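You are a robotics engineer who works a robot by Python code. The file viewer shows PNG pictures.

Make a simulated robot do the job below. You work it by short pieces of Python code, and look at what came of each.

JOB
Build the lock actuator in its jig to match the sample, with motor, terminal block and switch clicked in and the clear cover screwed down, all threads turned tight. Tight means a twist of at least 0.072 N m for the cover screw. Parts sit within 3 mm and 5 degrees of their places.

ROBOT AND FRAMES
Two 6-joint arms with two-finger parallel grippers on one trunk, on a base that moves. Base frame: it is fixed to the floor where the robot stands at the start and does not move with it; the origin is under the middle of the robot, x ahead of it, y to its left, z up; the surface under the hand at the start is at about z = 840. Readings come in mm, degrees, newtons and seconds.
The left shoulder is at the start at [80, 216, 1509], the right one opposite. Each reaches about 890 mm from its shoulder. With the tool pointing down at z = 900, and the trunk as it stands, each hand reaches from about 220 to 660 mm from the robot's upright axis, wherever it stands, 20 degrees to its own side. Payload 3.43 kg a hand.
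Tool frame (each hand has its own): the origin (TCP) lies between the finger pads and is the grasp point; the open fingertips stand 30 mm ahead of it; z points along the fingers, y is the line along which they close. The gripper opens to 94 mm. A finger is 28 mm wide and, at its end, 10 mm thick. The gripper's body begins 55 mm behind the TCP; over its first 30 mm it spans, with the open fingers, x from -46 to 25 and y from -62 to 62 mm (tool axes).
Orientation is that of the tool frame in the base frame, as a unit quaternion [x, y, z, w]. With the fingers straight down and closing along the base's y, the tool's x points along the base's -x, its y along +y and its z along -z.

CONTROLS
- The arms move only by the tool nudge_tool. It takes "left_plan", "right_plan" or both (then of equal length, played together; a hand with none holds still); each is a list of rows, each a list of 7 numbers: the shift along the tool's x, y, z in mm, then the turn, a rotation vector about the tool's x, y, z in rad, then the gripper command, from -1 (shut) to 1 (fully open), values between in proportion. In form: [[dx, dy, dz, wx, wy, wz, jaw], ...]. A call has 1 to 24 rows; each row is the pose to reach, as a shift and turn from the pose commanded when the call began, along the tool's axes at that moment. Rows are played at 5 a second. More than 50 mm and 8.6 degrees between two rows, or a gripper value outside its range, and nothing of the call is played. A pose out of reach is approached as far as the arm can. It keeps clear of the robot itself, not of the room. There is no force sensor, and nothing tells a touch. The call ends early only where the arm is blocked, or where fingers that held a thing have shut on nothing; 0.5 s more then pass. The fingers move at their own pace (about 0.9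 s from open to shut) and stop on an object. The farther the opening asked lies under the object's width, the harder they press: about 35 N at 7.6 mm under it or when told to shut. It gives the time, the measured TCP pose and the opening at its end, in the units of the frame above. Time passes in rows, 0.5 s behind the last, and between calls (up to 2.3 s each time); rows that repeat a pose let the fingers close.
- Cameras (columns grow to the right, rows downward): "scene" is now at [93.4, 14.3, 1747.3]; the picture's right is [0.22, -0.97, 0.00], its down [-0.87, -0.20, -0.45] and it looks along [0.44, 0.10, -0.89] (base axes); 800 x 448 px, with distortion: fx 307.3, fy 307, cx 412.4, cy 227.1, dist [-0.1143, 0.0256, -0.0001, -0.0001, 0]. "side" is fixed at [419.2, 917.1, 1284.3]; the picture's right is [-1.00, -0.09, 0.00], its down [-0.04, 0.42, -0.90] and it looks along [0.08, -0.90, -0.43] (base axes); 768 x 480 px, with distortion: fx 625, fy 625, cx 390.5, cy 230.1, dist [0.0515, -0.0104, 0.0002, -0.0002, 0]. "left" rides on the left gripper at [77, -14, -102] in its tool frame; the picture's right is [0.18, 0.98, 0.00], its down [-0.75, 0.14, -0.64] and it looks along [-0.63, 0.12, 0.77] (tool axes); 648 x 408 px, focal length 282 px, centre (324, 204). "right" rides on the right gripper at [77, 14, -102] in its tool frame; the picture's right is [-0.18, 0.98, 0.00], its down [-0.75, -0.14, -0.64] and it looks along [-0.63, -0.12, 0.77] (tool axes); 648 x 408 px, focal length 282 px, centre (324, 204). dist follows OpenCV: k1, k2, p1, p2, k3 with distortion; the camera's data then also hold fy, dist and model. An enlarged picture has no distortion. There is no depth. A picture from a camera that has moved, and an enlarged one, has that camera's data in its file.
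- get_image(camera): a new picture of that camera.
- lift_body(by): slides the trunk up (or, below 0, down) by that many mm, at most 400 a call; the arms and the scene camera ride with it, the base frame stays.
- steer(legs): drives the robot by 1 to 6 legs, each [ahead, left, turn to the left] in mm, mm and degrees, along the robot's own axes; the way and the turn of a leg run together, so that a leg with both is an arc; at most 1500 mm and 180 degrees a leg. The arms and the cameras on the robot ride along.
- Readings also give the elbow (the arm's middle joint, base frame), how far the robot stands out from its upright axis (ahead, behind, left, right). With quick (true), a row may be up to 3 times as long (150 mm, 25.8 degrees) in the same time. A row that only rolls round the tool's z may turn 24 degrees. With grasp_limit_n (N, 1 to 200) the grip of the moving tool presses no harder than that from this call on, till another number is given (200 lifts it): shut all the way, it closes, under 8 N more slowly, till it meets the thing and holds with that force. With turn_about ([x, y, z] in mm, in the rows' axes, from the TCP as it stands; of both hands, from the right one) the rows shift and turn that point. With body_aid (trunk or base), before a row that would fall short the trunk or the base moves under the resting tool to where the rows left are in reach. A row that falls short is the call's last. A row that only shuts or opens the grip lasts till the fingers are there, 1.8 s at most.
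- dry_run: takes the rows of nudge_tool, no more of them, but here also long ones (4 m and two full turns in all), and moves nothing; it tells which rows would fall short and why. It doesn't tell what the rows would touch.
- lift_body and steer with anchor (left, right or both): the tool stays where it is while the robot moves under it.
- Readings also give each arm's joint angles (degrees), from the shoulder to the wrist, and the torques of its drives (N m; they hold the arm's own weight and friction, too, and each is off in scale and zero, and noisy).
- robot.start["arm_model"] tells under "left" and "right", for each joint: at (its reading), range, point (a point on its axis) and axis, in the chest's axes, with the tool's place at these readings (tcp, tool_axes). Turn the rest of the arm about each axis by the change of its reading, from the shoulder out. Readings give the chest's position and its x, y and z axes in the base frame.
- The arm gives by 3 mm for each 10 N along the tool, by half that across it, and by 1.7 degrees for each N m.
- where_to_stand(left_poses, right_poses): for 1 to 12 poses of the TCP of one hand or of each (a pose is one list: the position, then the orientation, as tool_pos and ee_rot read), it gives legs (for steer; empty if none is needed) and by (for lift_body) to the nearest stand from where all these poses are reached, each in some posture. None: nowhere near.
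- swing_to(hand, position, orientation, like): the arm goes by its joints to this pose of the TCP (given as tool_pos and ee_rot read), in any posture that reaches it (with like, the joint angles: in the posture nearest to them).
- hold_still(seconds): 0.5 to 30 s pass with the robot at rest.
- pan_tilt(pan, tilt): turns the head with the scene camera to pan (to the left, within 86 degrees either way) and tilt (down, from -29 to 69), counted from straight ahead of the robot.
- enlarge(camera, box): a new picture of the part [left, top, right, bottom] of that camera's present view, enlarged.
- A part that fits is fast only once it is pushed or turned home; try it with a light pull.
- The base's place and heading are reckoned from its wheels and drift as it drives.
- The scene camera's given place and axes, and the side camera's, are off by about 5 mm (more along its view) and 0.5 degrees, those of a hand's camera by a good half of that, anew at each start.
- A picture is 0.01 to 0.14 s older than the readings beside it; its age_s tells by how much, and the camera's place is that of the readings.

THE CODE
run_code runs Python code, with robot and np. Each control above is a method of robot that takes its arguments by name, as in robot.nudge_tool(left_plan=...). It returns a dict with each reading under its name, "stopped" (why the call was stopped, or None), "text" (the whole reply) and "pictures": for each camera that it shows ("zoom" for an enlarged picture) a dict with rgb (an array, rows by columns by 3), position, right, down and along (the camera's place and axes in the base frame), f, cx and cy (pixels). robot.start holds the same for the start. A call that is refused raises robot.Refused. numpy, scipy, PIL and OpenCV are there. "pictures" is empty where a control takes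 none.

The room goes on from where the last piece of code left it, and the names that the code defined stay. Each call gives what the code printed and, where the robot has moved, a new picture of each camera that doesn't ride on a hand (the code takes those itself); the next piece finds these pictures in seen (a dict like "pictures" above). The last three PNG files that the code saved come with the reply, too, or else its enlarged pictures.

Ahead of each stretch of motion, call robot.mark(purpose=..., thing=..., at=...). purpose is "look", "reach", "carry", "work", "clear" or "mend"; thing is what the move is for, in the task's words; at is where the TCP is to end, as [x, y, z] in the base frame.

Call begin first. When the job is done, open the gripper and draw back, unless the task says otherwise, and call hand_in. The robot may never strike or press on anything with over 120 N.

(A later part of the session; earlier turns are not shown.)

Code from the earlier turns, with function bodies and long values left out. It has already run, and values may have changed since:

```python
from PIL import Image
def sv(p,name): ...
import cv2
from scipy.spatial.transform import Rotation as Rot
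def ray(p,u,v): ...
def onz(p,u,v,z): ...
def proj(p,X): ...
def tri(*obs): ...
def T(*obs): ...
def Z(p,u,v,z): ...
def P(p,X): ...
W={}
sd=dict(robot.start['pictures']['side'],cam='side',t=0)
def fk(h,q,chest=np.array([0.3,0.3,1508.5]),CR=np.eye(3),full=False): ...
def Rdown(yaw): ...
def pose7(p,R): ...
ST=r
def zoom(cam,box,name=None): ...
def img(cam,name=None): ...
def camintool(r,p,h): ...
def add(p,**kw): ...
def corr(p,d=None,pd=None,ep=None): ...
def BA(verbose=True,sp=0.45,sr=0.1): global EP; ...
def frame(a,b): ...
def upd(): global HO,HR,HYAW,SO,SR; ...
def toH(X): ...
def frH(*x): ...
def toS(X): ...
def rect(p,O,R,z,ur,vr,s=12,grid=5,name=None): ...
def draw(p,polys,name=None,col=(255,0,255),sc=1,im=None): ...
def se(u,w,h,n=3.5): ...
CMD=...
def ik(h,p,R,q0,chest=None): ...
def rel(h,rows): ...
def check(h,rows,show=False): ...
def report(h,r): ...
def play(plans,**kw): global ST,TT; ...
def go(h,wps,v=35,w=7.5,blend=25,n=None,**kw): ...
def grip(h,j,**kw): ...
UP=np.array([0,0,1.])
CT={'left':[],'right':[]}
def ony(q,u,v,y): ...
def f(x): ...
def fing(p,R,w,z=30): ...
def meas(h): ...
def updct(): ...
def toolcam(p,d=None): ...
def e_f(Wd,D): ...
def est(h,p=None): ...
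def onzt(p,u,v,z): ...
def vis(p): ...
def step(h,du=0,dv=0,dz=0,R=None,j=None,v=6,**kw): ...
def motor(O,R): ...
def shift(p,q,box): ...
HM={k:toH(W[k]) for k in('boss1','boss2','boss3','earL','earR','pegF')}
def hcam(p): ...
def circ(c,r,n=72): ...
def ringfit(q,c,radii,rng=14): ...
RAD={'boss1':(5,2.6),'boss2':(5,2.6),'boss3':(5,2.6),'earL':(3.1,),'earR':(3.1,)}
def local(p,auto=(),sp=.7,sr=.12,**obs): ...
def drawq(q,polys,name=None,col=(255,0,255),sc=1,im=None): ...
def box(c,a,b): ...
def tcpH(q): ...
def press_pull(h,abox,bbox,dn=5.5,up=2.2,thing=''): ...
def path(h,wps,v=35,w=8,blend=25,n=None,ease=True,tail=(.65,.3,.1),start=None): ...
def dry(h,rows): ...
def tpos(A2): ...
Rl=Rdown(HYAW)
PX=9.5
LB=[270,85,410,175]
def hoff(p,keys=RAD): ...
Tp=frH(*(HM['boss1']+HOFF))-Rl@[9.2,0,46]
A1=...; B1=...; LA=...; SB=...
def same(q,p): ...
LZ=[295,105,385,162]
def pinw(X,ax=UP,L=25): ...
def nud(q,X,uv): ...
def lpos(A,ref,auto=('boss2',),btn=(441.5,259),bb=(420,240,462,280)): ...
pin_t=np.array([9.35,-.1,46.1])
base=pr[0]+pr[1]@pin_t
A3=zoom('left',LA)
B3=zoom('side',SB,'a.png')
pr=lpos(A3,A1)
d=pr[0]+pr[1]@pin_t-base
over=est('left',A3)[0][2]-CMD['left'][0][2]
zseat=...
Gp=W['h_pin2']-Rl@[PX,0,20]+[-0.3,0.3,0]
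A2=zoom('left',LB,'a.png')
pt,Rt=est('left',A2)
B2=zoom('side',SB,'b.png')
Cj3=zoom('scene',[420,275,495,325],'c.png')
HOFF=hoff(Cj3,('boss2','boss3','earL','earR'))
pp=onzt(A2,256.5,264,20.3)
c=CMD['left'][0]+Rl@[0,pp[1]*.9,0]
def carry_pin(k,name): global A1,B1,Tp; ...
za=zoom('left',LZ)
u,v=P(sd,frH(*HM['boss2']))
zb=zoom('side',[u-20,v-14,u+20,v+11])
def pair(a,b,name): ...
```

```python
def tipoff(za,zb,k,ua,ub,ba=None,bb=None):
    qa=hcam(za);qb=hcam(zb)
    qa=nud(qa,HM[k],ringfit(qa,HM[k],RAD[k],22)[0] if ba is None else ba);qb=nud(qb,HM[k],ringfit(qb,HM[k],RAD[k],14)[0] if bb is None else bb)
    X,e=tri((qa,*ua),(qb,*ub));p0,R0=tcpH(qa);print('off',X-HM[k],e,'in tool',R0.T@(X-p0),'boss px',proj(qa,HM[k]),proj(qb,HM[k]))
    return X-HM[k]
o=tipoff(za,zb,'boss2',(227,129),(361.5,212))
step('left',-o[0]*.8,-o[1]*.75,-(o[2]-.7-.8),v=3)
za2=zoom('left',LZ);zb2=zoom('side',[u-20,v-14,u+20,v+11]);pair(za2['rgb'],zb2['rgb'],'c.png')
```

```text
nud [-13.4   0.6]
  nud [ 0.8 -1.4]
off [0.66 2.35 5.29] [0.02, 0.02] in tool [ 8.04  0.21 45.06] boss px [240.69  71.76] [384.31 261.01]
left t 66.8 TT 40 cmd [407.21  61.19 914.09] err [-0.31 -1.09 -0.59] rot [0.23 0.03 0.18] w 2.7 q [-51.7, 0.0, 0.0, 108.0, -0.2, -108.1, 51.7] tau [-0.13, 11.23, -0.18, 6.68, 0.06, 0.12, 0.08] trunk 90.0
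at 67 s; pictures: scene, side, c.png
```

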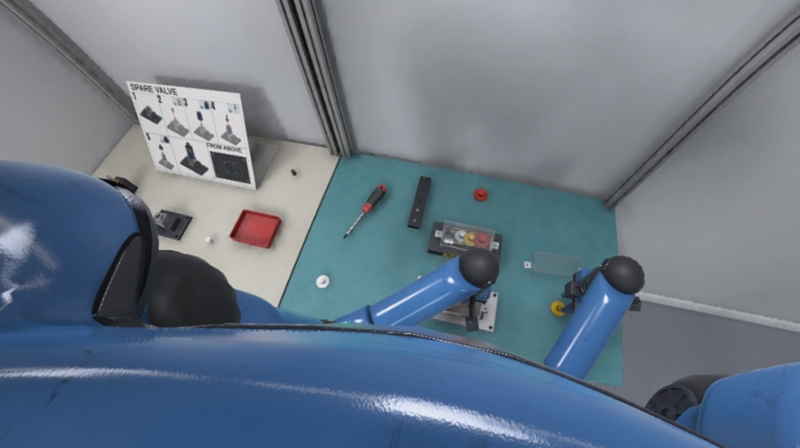

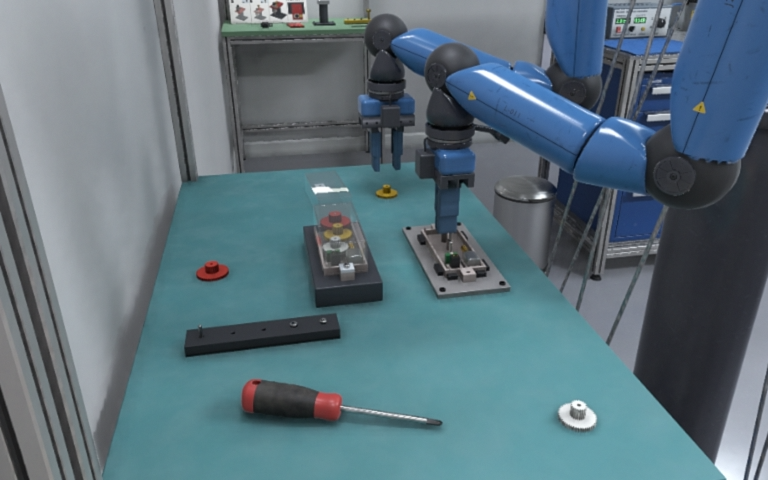

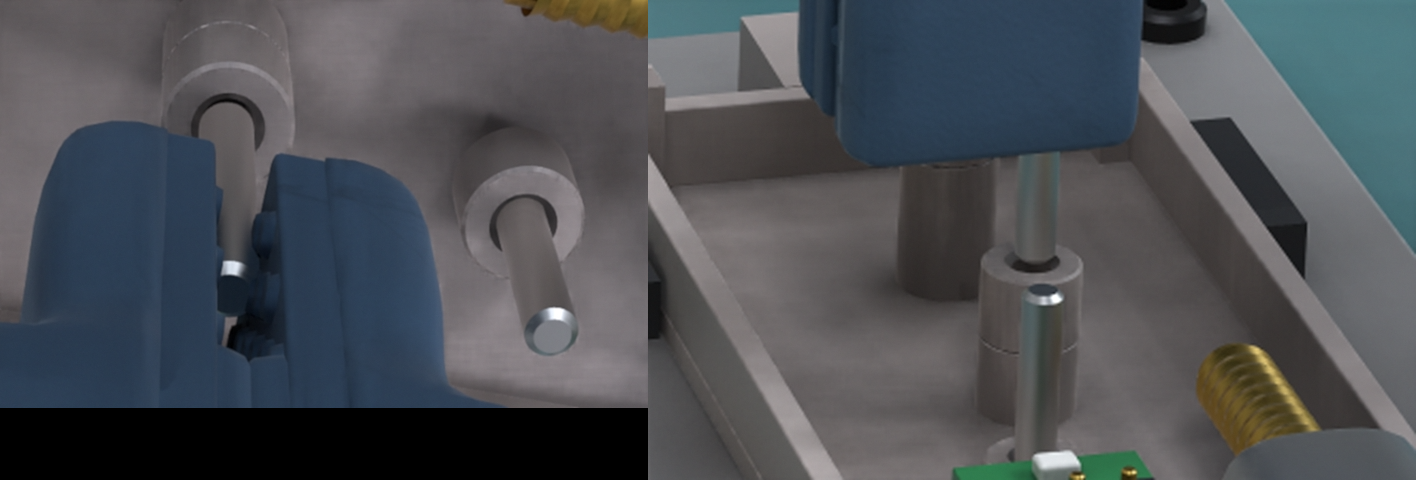

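```python
robot.mark(purpose='work',thing='second gear pin',at=list(CMD['left'][0]-8.3*UP))
c=CMD['left'][0]+HR@[-.05,.35,0]
play({'left':[(c-d*UP,Rl,0) for d in(1,3,6,9,11)]})
za3=zoom('left',LZ);zb3=zoom('side',[u-20,v-14,u+20,v+11]);pair(za3['rgb'],zb3['rgb'],'c.png')
def shift(p,q,box,m=60):
    x0,y0,x1,y1=box
    a=cv2.cvtColor(p['rgb'],cv2.COLOR_RGB2GRAY).astype(np.float32);b=cv2.cvtColor(q['rgb'],cv2.COLOR_RGB2GRAY).astype(np.float32)
    X0=max(0,x0-m);Y0=max(0,y0-m)
    res=cv2.matchTemplate(b[Y0:y1+m,X0:x1+m],a[y0:y1,x0:x1],cv2.TM_CCOEFF_NORMED);j,i=np.unravel_index(res.argmax(),res.shape)
    def sub(l,c,r): return .5*(l-r)/(l-2*c+r)
    dx=sub(*res[j,i-1:i+2]) if 0<i<res.shape[1]-1 else 0;dy=sub(*res[j-1:j+2,i]) if 0<j<res.shape[0]-1 else 0
    return np.array([X0+i+dx-x0,Y0+j+dy-y0,res.max()])
print(toH(est('left',za3)[0]),shift(za2,za3,(215,250,255,315)))
```

```text
left t 68.0 TT 41 cmd [407.53  61.34 903.09] err [ 0.07 -0.64  2.31] rot [0.11 0.02 0.18] w 2.7 q [-51.6, -0.2, 0.0, 106.6, -0.1, -106.6, 51.6] tau [-0.29, 8.84, -0.33, 4.25, 0.13, 0.31, 0.03] trunk 90.0 
[11.21  7.75 44.88] [0.02 0.03 1.  ]
at 68 s; pictures: scene, side, c.png
```

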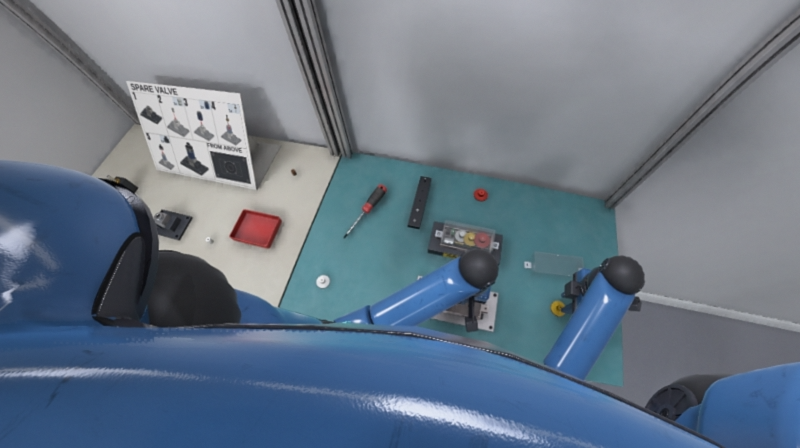

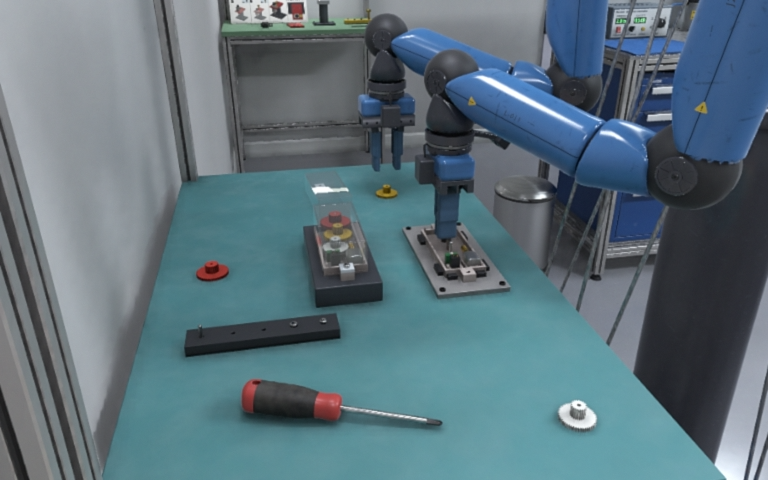

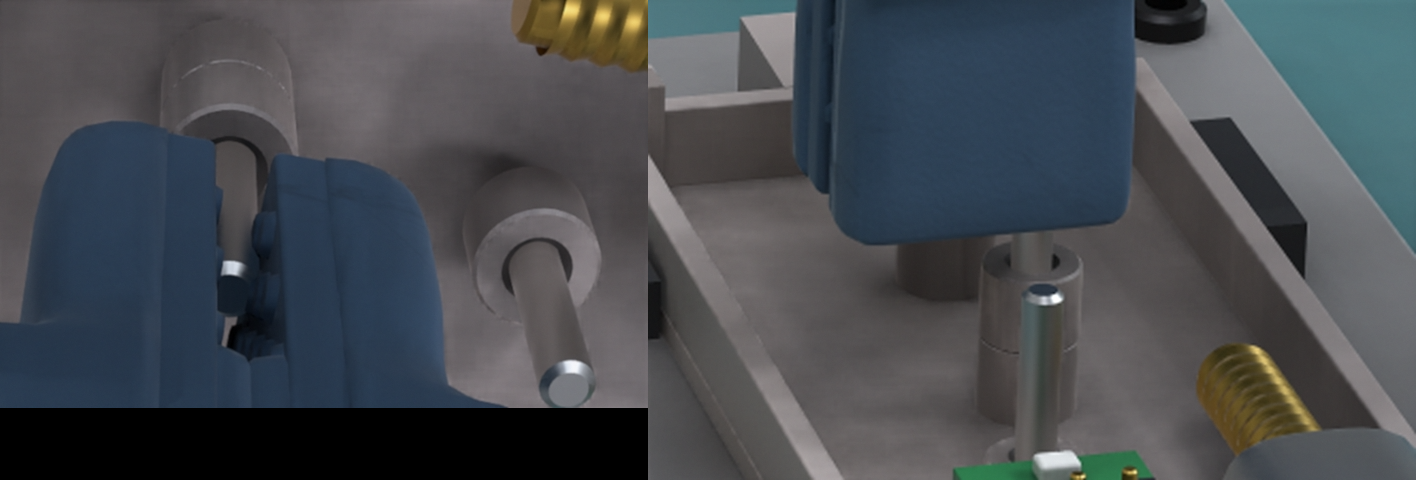

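```python
c=CMD['left'][0]+1.5*UP
robot.mark(purpose='clear',thing='second gear pin',at=list(c))
play({'left':[(c,Rl,0),(c,Rl,12.5)]})
Gp=W['h_pin3']-Rl@[PX+.3,0,20]+[0,-0.2,0]
robot.mark(purpose='reach',thing='third gear pin',at=list(Gp))
go('left',[(c+28*UP,None,None),([470,225,940],None,None),(Gp+38*UP,None,None),(Gp,None,None)],v=36,blend=12)
A2=zoom('left',LB,'a.png');pt,Rt=est('left',A2);print(pt-CMD['left'][0],Rt.T@(W['h_pin3']-pt));CT['left'].append(camintool(ST,A2,'left'))
B2=zoom('side',SB,'b.png');Cj3=zoom('scene',[420,275,495,325],'c.png');HOFF=hoff(Cj3,('boss3','earL','earR'))
```

```text
left t 68.9 TT 42 cmd [407.53  61.34 904.59] err [ 0.97 -0.84 -0.89] rot [-0.34 -0.05  0.06] w 12.7 q [-51.5, -0.5, 0.0, 106.7, 0.1, -106.0, 51.5] tau [-0.31, 10.85, -0.45, 6.62, 0.03, 0.08, 0.03] trunk 90.0 
left t 72.7 TT 43 cmd [702.21 321.66 890.64] err [ 0.69  0.84 -0.84] rot [-0.34 -0.05  0.06] w 12.7 q [-10.6, 43.4, 0.0, 37.8, 0.2, -81.1, 10.6] tau [-0.26, 28.21, -0.45, 6.41, 0.06, 0.0, 0.02] trunk 90.0 
[ 1.    0.14 -0.92] [10.72  0.45 19.09]
[[0.8  0.43 0.81]
 [0.12 0.28 0.07]]
at 73 s; pictures: scene, side, a.png, b.png, c.png
```

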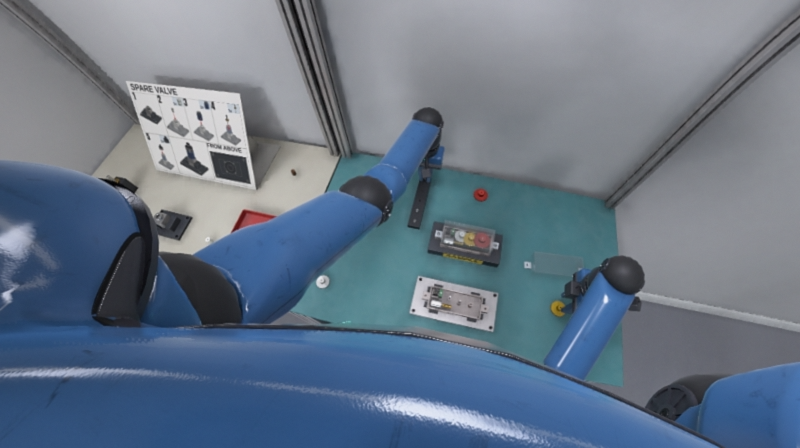

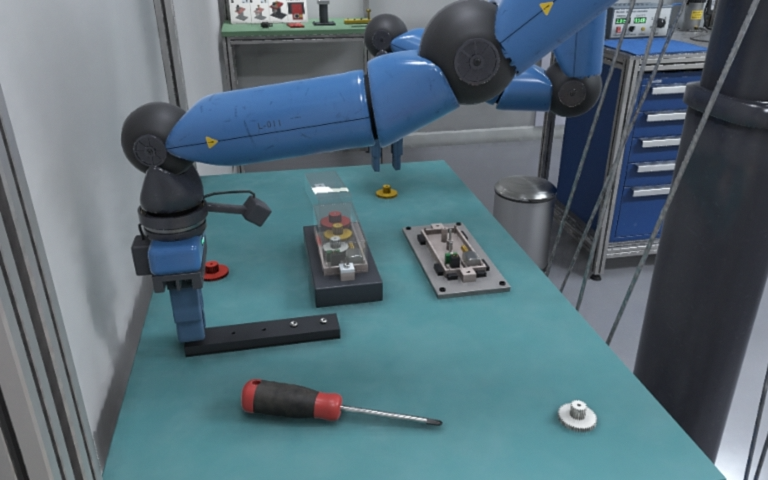

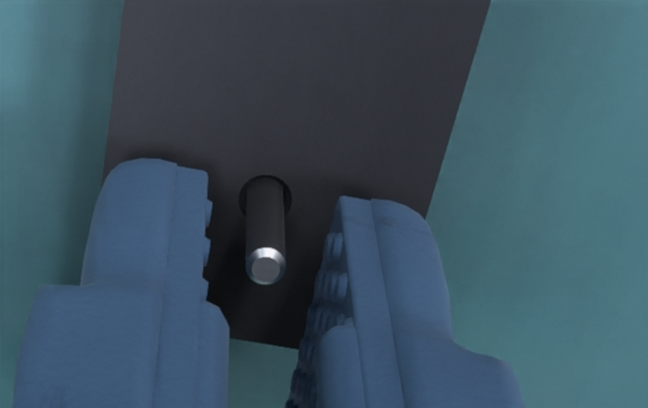

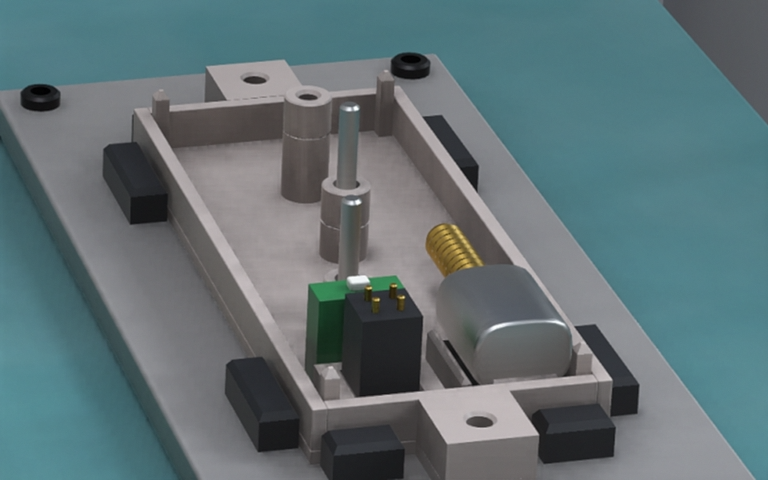

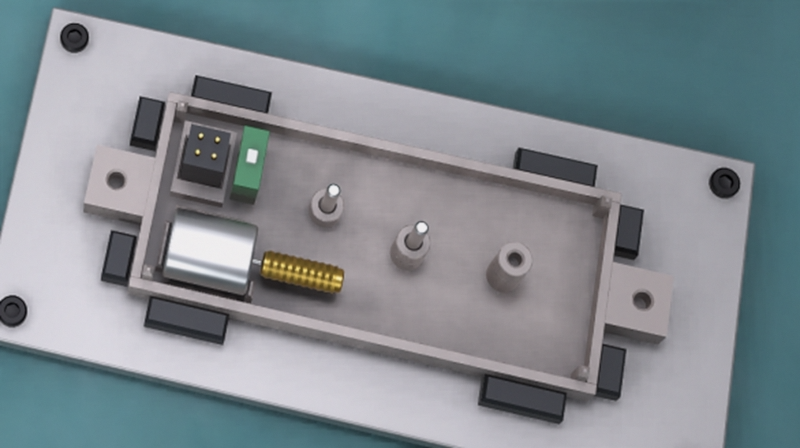

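```python
print('pin2 top',toH(T((B2,349,104.5),(Cj3,422,227.5))[0])-HOFF, onzt(A2,265,270,19.3))
grip('left',0)
carry_pin('boss3','third gear pin')
za=zoom('left',LZ);u,v=P(sd,frH(*HM['boss3']));zb=zoom('side',[u-20,v-14,u+20,v+11]);pair(za['rgb'],zb['rgb'],'c.png')
```

```text
pin2 top [ 9.95  0.03 24.89] [ 9.26  0.04 19.3 ]
left t 73.5 TT 44 cmd [702.21 321.66 890.64] err [-1.51 -1.26  0.66] rot [-0.34 -0.05  0.06] w 2.2 q [-10.7, 43.2, 0.0, 38.2, 0.2, -81.4, 10.7] tau [-0.12, 29.2, -0.4, 5.93, 0.06, 0.16, 0.04] trunk 90.0 
(np.float64(0.0), np.float64(1.2), array([ -54.3,    4. ,    0. ,  105.4,    0. , -109.3,   54.2]))
left t 78.5 TT 45 cmd [417.08  33.54 924.83] err [ 0.32  0.36 -0.23] rot [-0.34 -0.05  0.06] w 2.2 q [-54.2, 3.8, 0.0, 105.4, 0.1, -109.1, 54.2] tau [0.11, 12.99, -0.44, 6.73, 0.07, 0.1, 0.01] trunk 90.0 
[-0.33 -0.04  0.08]
at 79 s; pictures: scene, side, a.png, b.png, c.png
```

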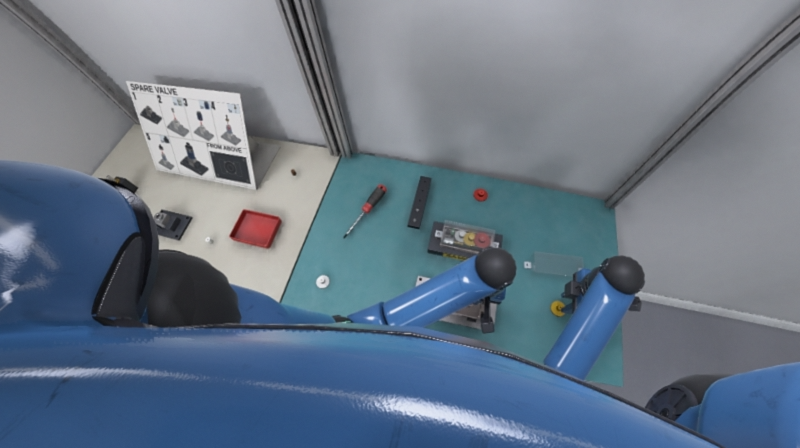

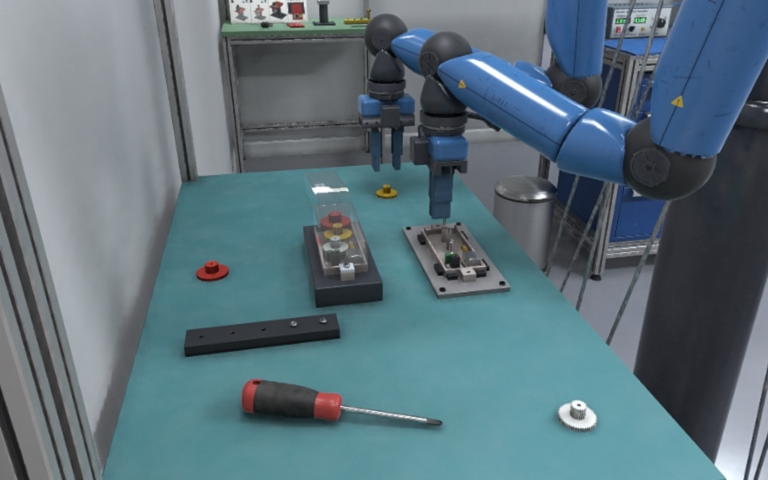

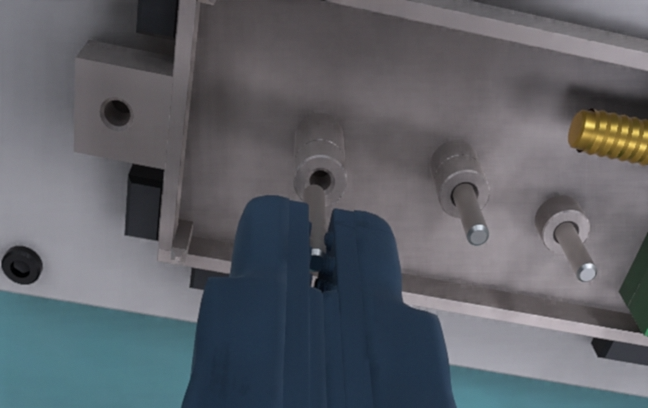

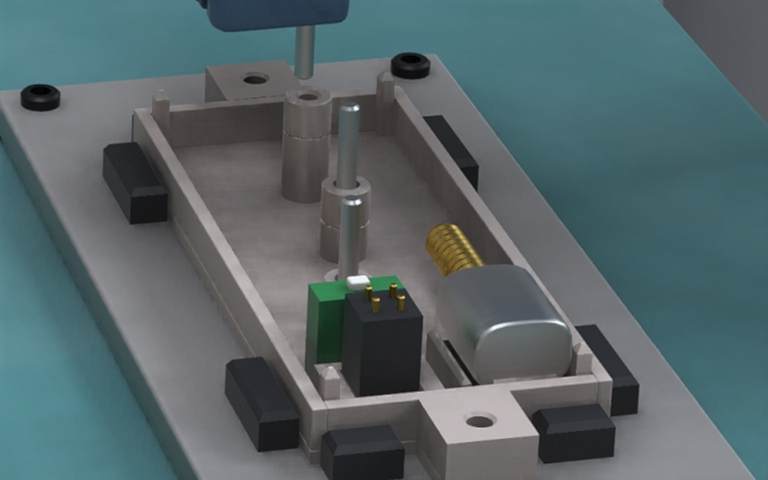

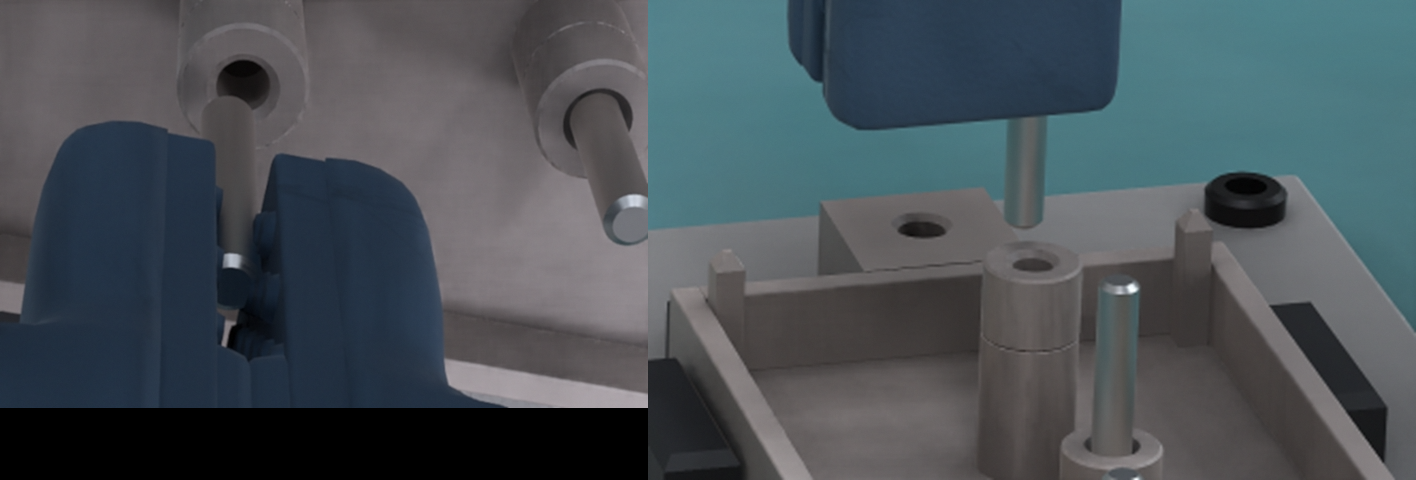

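```python
o=tipoff(za,zb,'boss3',(228.5,121),(376,217),ba=(243,85))
step('left',-o[0]*.9,-o[1]*.9,-(o[2]-.7-.8),v=3)
za2=zoom('left',LZ);zb2=zoom('side',[u-20,v-14,u+20,v+11]);pair(za2['rgb'],zb2['rgb'],'c.png')
```

```text
nud [  0.4  -13.67]
  nud [ 0. -3.]
off [0.89 0.95 4.57] [0.1, 0.1] in tool [ 8.14  0.23 46.83] boss px [243.  85.] [384.94 260.42]
left t 79.4 TT 46 cmd [416.04  34.07 921.76] err [1.06 0.93 0.34] rot [-0.34 -0.05  0.06] w 2.2 q [-54.1, 3.6, 0.0, 105.1, 0.1, -108.6, 54.1] tau [0.13, 13.26, -0.16, 6.81, 0.13, 0.15, -0.03] trunk 90.0
at 79 s; pictures: scene, side, c.png
```

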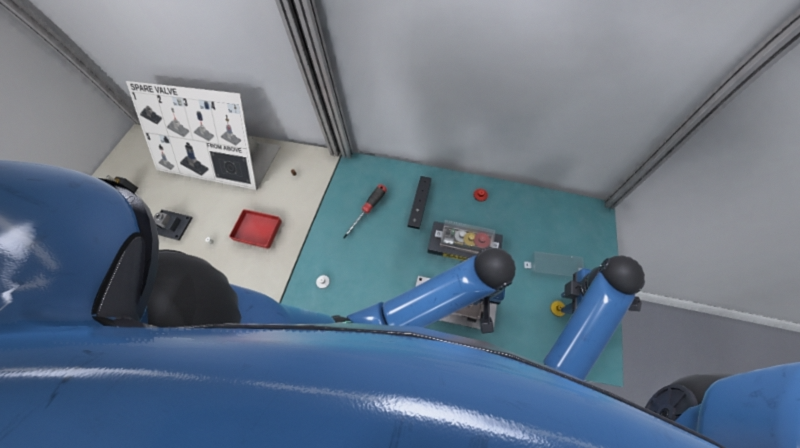

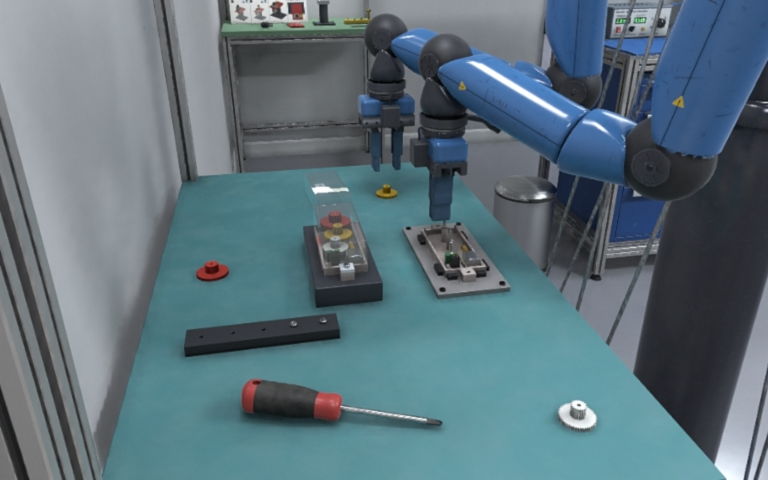

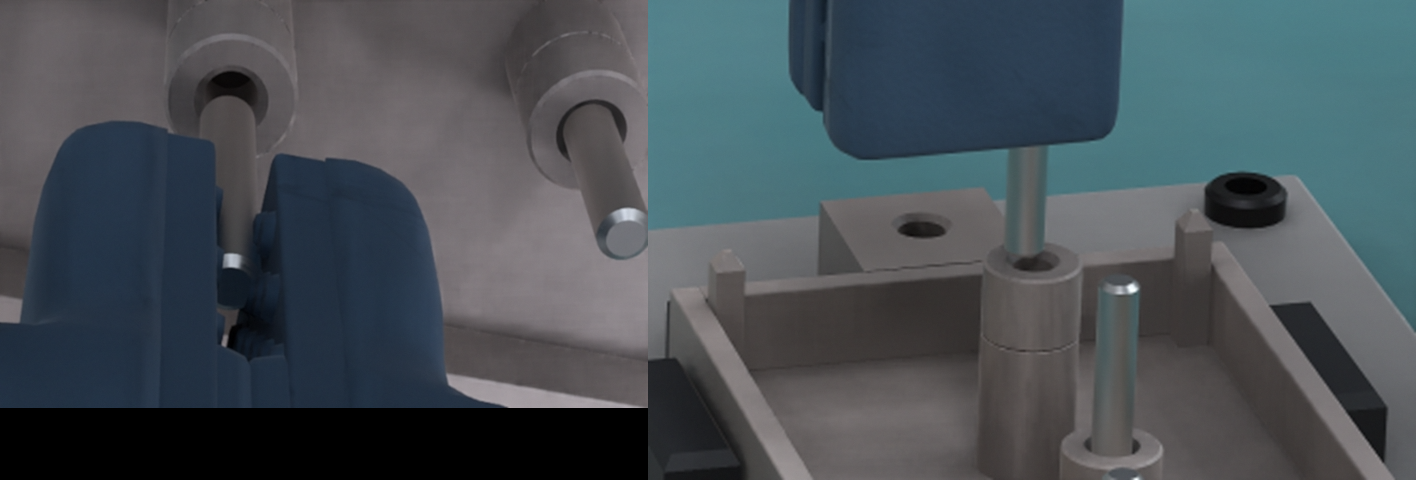

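```python
robot.mark(purpose='work',thing='third gear pin',at=list(CMD['left'][0]-9*UP))
c=CMD['left'][0]+HR@[0,-.6,0]
play({'left':[(c-d*UP,Rl,0) for d in(.5,2,4,7,10,11.5)]})
za3=zoom('left',LZ);zb3=zoom('side',[u-20,v-14,u+20,v+11]);pair(za3['rgb'],zb3['rgb'],'c.png')
print(toH(est('left',za3)[0]),shift(za2,za3,(215,250,255,315)))
Cw=zoom('scene',[304,270,342,294]);Sw2=zoom('side',[548,392,608,436]);pair(Cw['rgb'],Sw2['rgb'],'a.png')
```

```text
left t 80.7 TT 47 cmd [415.46  33.9  910.26] err [ 1.44 -0.4   2.04] rot [-0.34 -0.05  0.06] w 2.2 q [-54.2, 3.3, 0.0, 103.8, 0.1, -106.9, 54.2] tau [-0.02, 11.06, -0.34, 4.37, 0.13, 0.3, 0.01] trunk 90.0 
[39.69  9.07 52.58] [-0.04 -0.07  0.99]
at 81 s; pictures: scene, side, c.png, a.png
```

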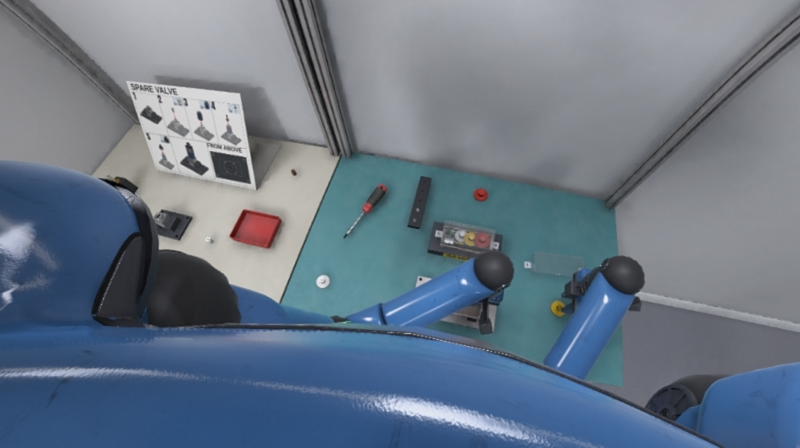

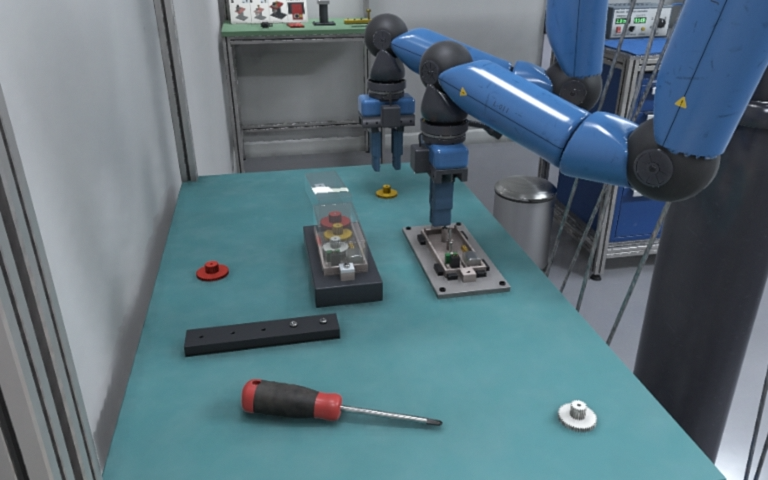

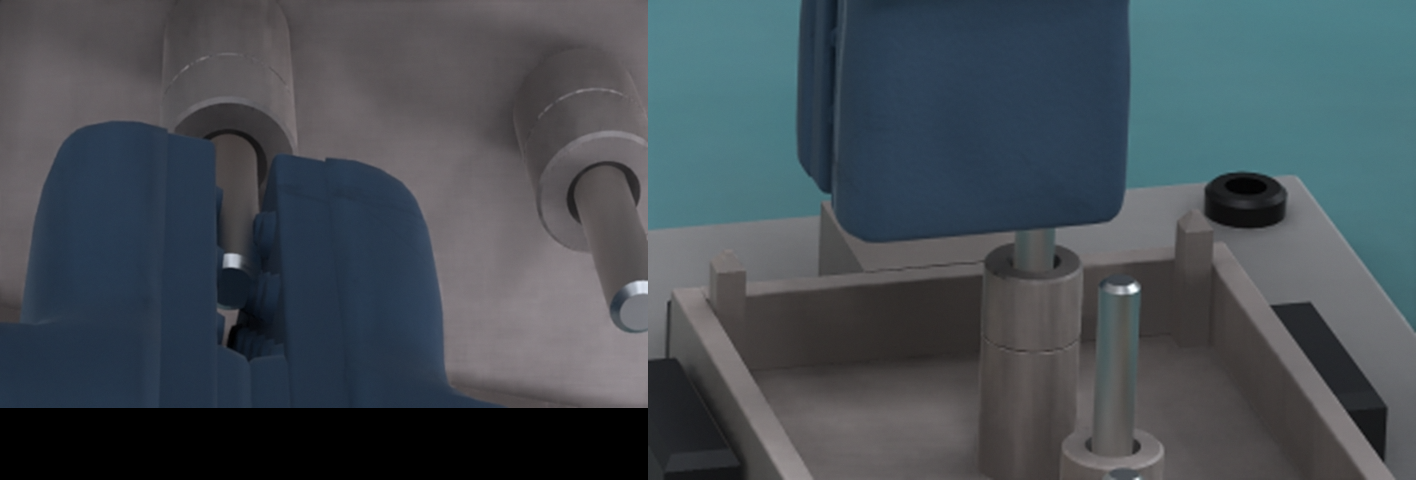

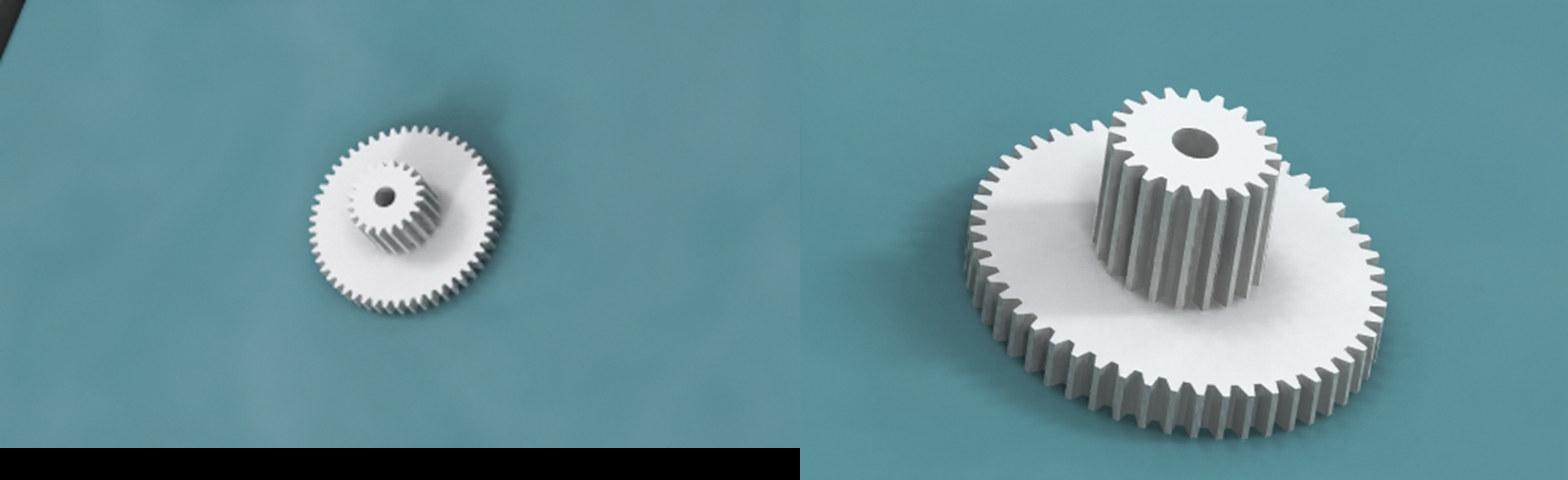

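```python
Gw0,e=T((Cw,385,196),(Sw2,395,143));print(Gw0,e)
c=CMD['left'][0]+1.5*UP
Gw=np.r_[Gw0[:2],858.7+22]
rows=path('left',[(c+28*UP,None,None),([345,230,942],None,22),(Gw+35*UP,None,28),(Gw,None,None)],v=36,blend=12,start=(c,Rl,12.5))
print(check('left',rows))
if dry('left',rows):
    robot.mark(purpose='clear',thing='third gear pin',at=list(c))
    play({'left':[(c,Rl,0),(c,Rl,12.5)]})
    robot.mark(purpose='reach',thing='white gear',at=list(Gw))
    play({'left':rows})
    A2=zoom('left',LA,'a.png');pt,Rt=est('left',A2);print(pt-CMD['left'][0]);CT['left'].append(camintool(ST,A2,'left'))
    B2=zoom('side',[420,205,490,270],'b.png');Cj3=zoom('scene',[420,275,495,325],'c.png');HOFF=hoff(Cj3,('earL','earR'))
```

```text
[274.   408.06 858.82] [0.6, 0.6]
(np.float64(0.0), np.float64(1.7), array([ 27.2, -23.2,   0. , 122.5,  -0. , -99.3, -27.3]))
left hand would fall short: row 13, 14, 15, 16 (row 13: the arm would meet the robot's body; short by 16.0 mm and 0.0 degrees; no clear posture reaches the last pose from here; it does with the base 71.0 mm ahead and 71.0 to the left; it does with the tool turned by [-13.0, 7.0, 0.0] degrees about the base axes; with body_aid the robot looks for a place from which the rows are in reach)
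at 81 s; pictures: scene, side
```

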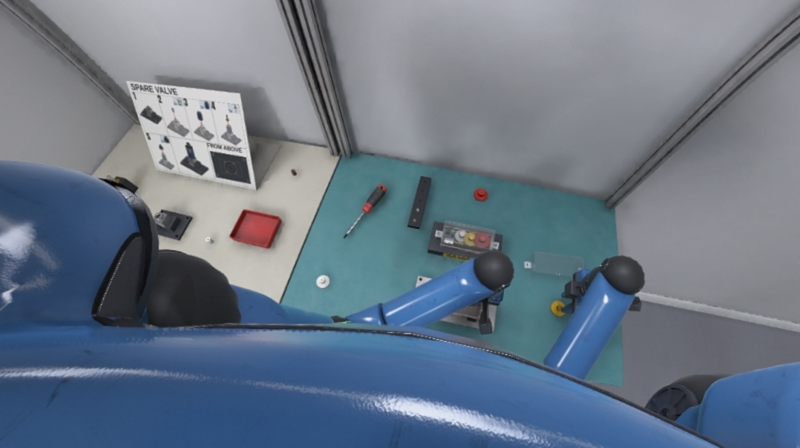

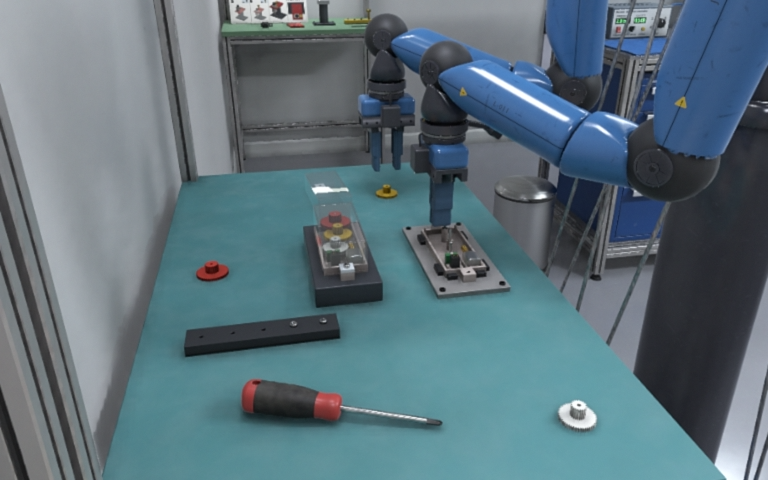

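```python
def Rtilt(yaw,t): return Rdown(yaw)@Rot.from_euler('y',t,degrees=True).as_matrix()
for t_,gx in((0,7),(2,6),(4,6),(6,6)):
    Rw=Rtilt(HYAW,t_);Gw=np.r_[Gw0[:2],858.7]-Rw@[gx,0,22]
    rows=path('left',[(c+28*UP,None,None),([355,230,935],None,22),(Gw+30*UP,Rw,28),(Gw,None,None)],v=36,blend=12,start=(c,Rl,12.5))
    print(t_,gx,Rw[:,2],check('left',rows));dry('left',rows)
    print(' at jig',[ik('left',frH(-16,7,z)-Rw@[gx,0,22],Rw,ST['left_joint angles'])[0].round(1) for z in(40,55)])
```

```text
0 7 [ 0.  0. -1.] (np.float64(0.0), np.float64(2.3), array([ 26.3, -22.2,   0. , 121.8,  -0. , -99.6, -26.5]))
left hand would fall short: row 13, 14, 15, 16 (row 13: the arm would meet the robot's body; short by 4.0 mm and 0.0 degrees; no clear posture reaches the last pose from here; it does with the base 71.0 mm ahead and 71.0 to the left; it does with the tool turned by [-13.0, 7.0, 0.0] degrees about the base axes; with body_aid the robot looks for a place from which the rows are in reach)
 at jig [array([ -48.1,   -2.4,    0. ,  112.2,    0. , -109.8,   47.9]), array([ -48.1,   -1.8,    0. ,  114.3,    0. , -112.5,   47.9])]
2 6 [-0.03 -0.01 -1.  ] (np.float64(0.0), np.float64(2.3), array([  25.5,  -21.2,    0. ,  121.1,   -0.9, -101.7,  -25.8]))
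left hand would fall short: row 15, 16 (row 15: the arm would meet the robot's body; short by 13.0 mm and 0.0 degrees; the last pose is in reach with the trunk moved by -50.0 mm; with body_aid the robot looks for a place from which the rows are in reach)
 at jig [array([ -47.2,   -1.7,    0. ,  111.3,    1.6, -111. ,   47.6]), array([ -47.2,   -1.1,    0. ,  113.4,    1.6, -113.8,   47.7])]
4 6 [-0.07 -0.02 -1.  ] (np.float64(0.0), np.float64(2.3), array([  24.7,  -20. ,    0. ,  120.1,   -1.7, -103.8,  -25.2]))
every row is in reach
 at jig [array([ -46.2,   -0.8,    0. ,  110.3,    3.1, -112.2,   47.2]), array([ -46.2,   -0.2,    0. ,  112.4,    3.2, -114.9,   47.4])]
6 6 [-0.1  -0.03 -0.99] (np.float64(0.0), np.float64(2.3), array([  23.9,  -18.8,    0. ,  119.1,   -2.5, -105.8,  -24.6]))
every row is in reach
 at jig [array([ -45.3,   -0. ,    0. ,  109.2,    4.7, -113.4,   46.8]), array([ -45.3,    0.6,    0. ,  111.4,    4.8, -116.1,   47.1])]
at 81 s; pictures: scene, side
```

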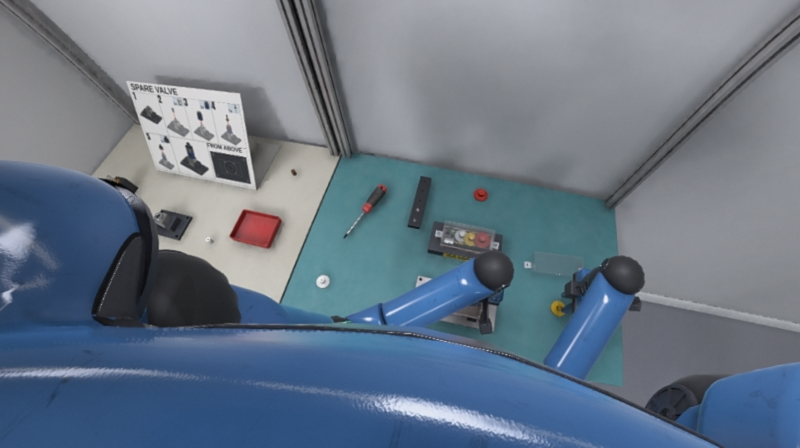

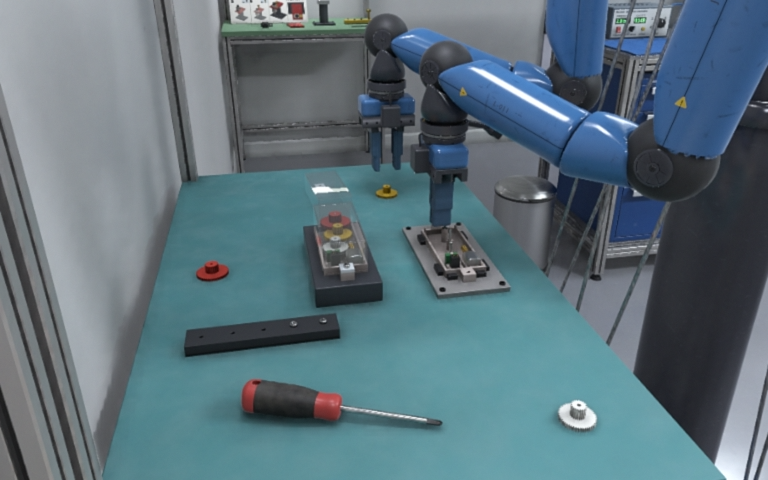

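```python
Rw=Rtilt(HYAW,4.3);Gw=np.r_[Gw0[:2],858.7]-Rw@[5.5,0,22]
rows=path('left',[(c+28*UP,None,None),([355,230,935],None,22),(Gw+30*UP,Rw,28),(Gw,None,None)],v=36,blend=12,start=(c,Rl,12.5))
robot.mark(purpose='clear',thing='third gear pin',at=list(c))
play({'left':[(c,Rl,0),(c,Rl,12.5)]})
robot.mark(purpose='reach',thing='white gear',at=list(Gw))
play({'left':rows})
A2=zoom('left',LA,'a.png');pt,Rt=est('left',A2);print(pt-CMD['left'][0]);CT['left'].append(camintool(ST,A2,'left'))
B2=zoom('side',[420,205,490,270],'b.png');Cj3=zoom('scene',[420,275,495,325],'c.png');HOFF=hoff(Cj3,('earL','earR'))
```

```text
left t 81.6 TT 48 cmd [415.46  33.9  911.76] err [ 0.04 -0.5  -0.36] rot [-0.36  0.06  0.06] w 12.6 q [-54.2, 3.3, 0.0, 103.7, 0.2, -106.8, 54.2] tau [-0.38, 12.39, -0.21, 6.78, 0.05, 0.13, 0.07] trunk 90.0 
left t 85.1 TT 49 cmd [280.85 410.07 880.23] err [ 0.05  0.13 -0.03] rot [-0.09  0.09  0.1 ] w 26.5 q [24.9, -19.8, 0.0, 119.9, -1.8, -104.0, -25.4] tau [-0.41, 2.14, -0.4, 6.62, -0.04, 0.01, 0.06] trunk 90.0 
[0.17 0.34 0.29]
[[0.39 0.82]
 [0.46 0.01]]
at 85 s; pictures: scene, side, a.png, b.png, c.png
```

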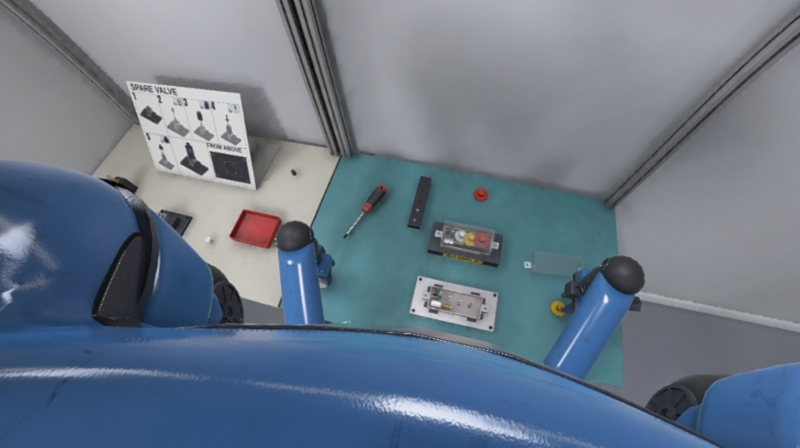

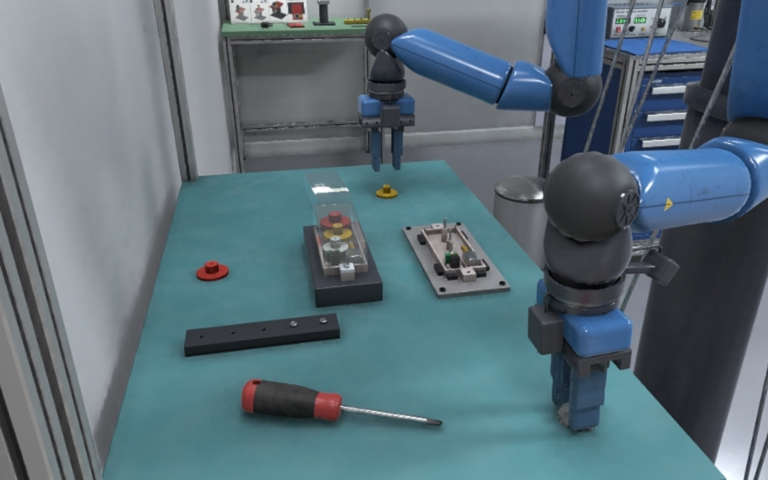

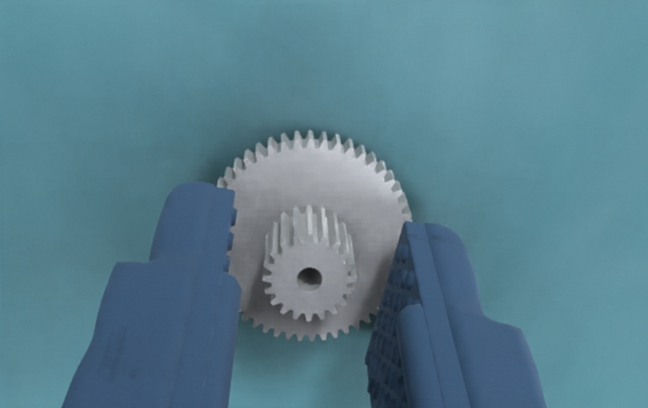

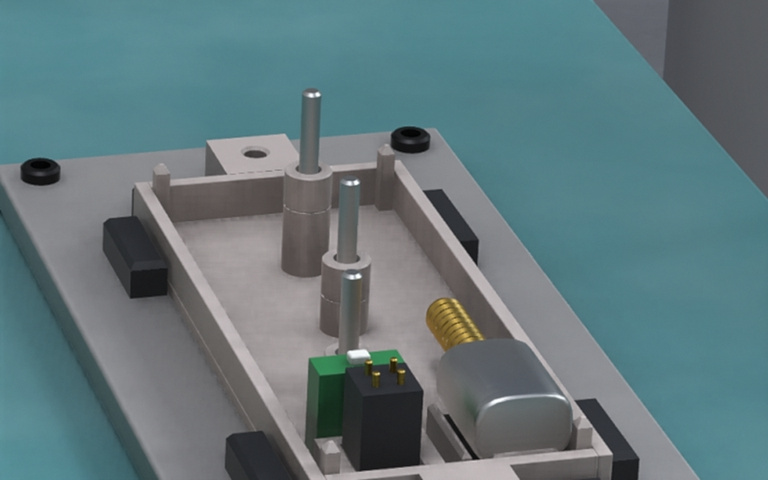

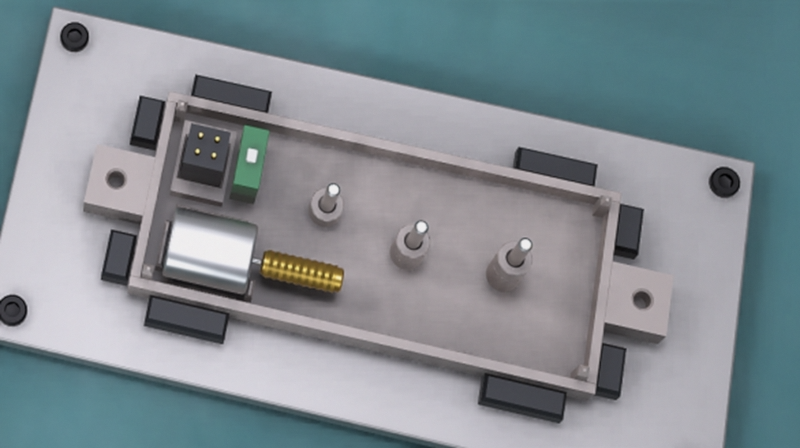

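```python
PT={'p1':toH(T((B2,351,272.5),(Cj3,334,190))[0]),'p2':toH(T((B2,349.5,180),(Cj3,421.5,227.5))[0]),'p3':toH(T((B2,311.5,91),(Cj3,525.5,245))[0])};print(PT)
X=Z(A2,309.5,279,858.7);g0=Rt.T@(X-pt);print(g0)
grip('left',0)
A3=zoom('left',LA,'c.png');s_=shift(A2,A3,(285,255,335,303));print(s_)
g_t=onzt(A3,309.5+s_[0],279+s_[1],g0[2]);print(g_t)
P1=HM['boss1']+[.5,.25,18]
Tg=frH(*(P1+[0,0,18]))-Rw@g_t
robot.mark(purpose='carry',thing='white gear',at=list(Tg-18*UP))
c=CMD['left'][0]
go('left',[(c+30*UP,None,None),([345,250,925],None,None),(Tg+[-12,38,13],None,None),(Tg+11*UP,None,None),(Tg+4*UP,None,None)],v=33,blend=8)
A1=zoom('left',LA,'a.png');SB=[420,215,490,280];B1=zoom('side',SB,'b.png');CT['left'].append(camintool(ST,A1,'left'));updct()
pt,Rt=est('left',A1);print(pt-CMD['left'][0],shift(A3,A1,(285,255,335,303)))
```

```text
{'p1': array([-15.28,   7.16,  16.69]), 'p2': array([10.69,  0.01, 24.53]), 'p3': array([39.64, -0.14, 31.81])}
[ 4.06 -0.02 22.19]
left t 85.9 TT 50 cmd [280.85 410.07 880.23] err [ 0.05  0.13 -0.13] rot [-0.09  0.09  0.1 ] w 12.0 q [24.9, -19.8, 0.0, 119.8, -1.8, -104.0, -25.3] tau [-0.08, 3.39, -0.26, 6.47, 0.02, -0.06, 0.03] trunk 90.0 
[0.47 0.22 0.94]
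[ 4.43 -0.01 22.19]
left t 89.2 TT 51 cmd [405.55  87.63 921.31] err [ 1.35 -1.13 -2.01] rot [-0.09  0.09  0.1 ] w 12.0 q [-46.1, -0.6, 0.0, 109.6, 3.4, -111.9, 47.2] tau [-0.34, 10.68, -0.25, 6.44, 0.13, 0.04, 0.04] trunk 90.0 
[ 1.12 -0.96 -1.75] [-0.18  0.57  0.97]
at 89 s; pictures: scene, side, c.png, a.png, b.png
```

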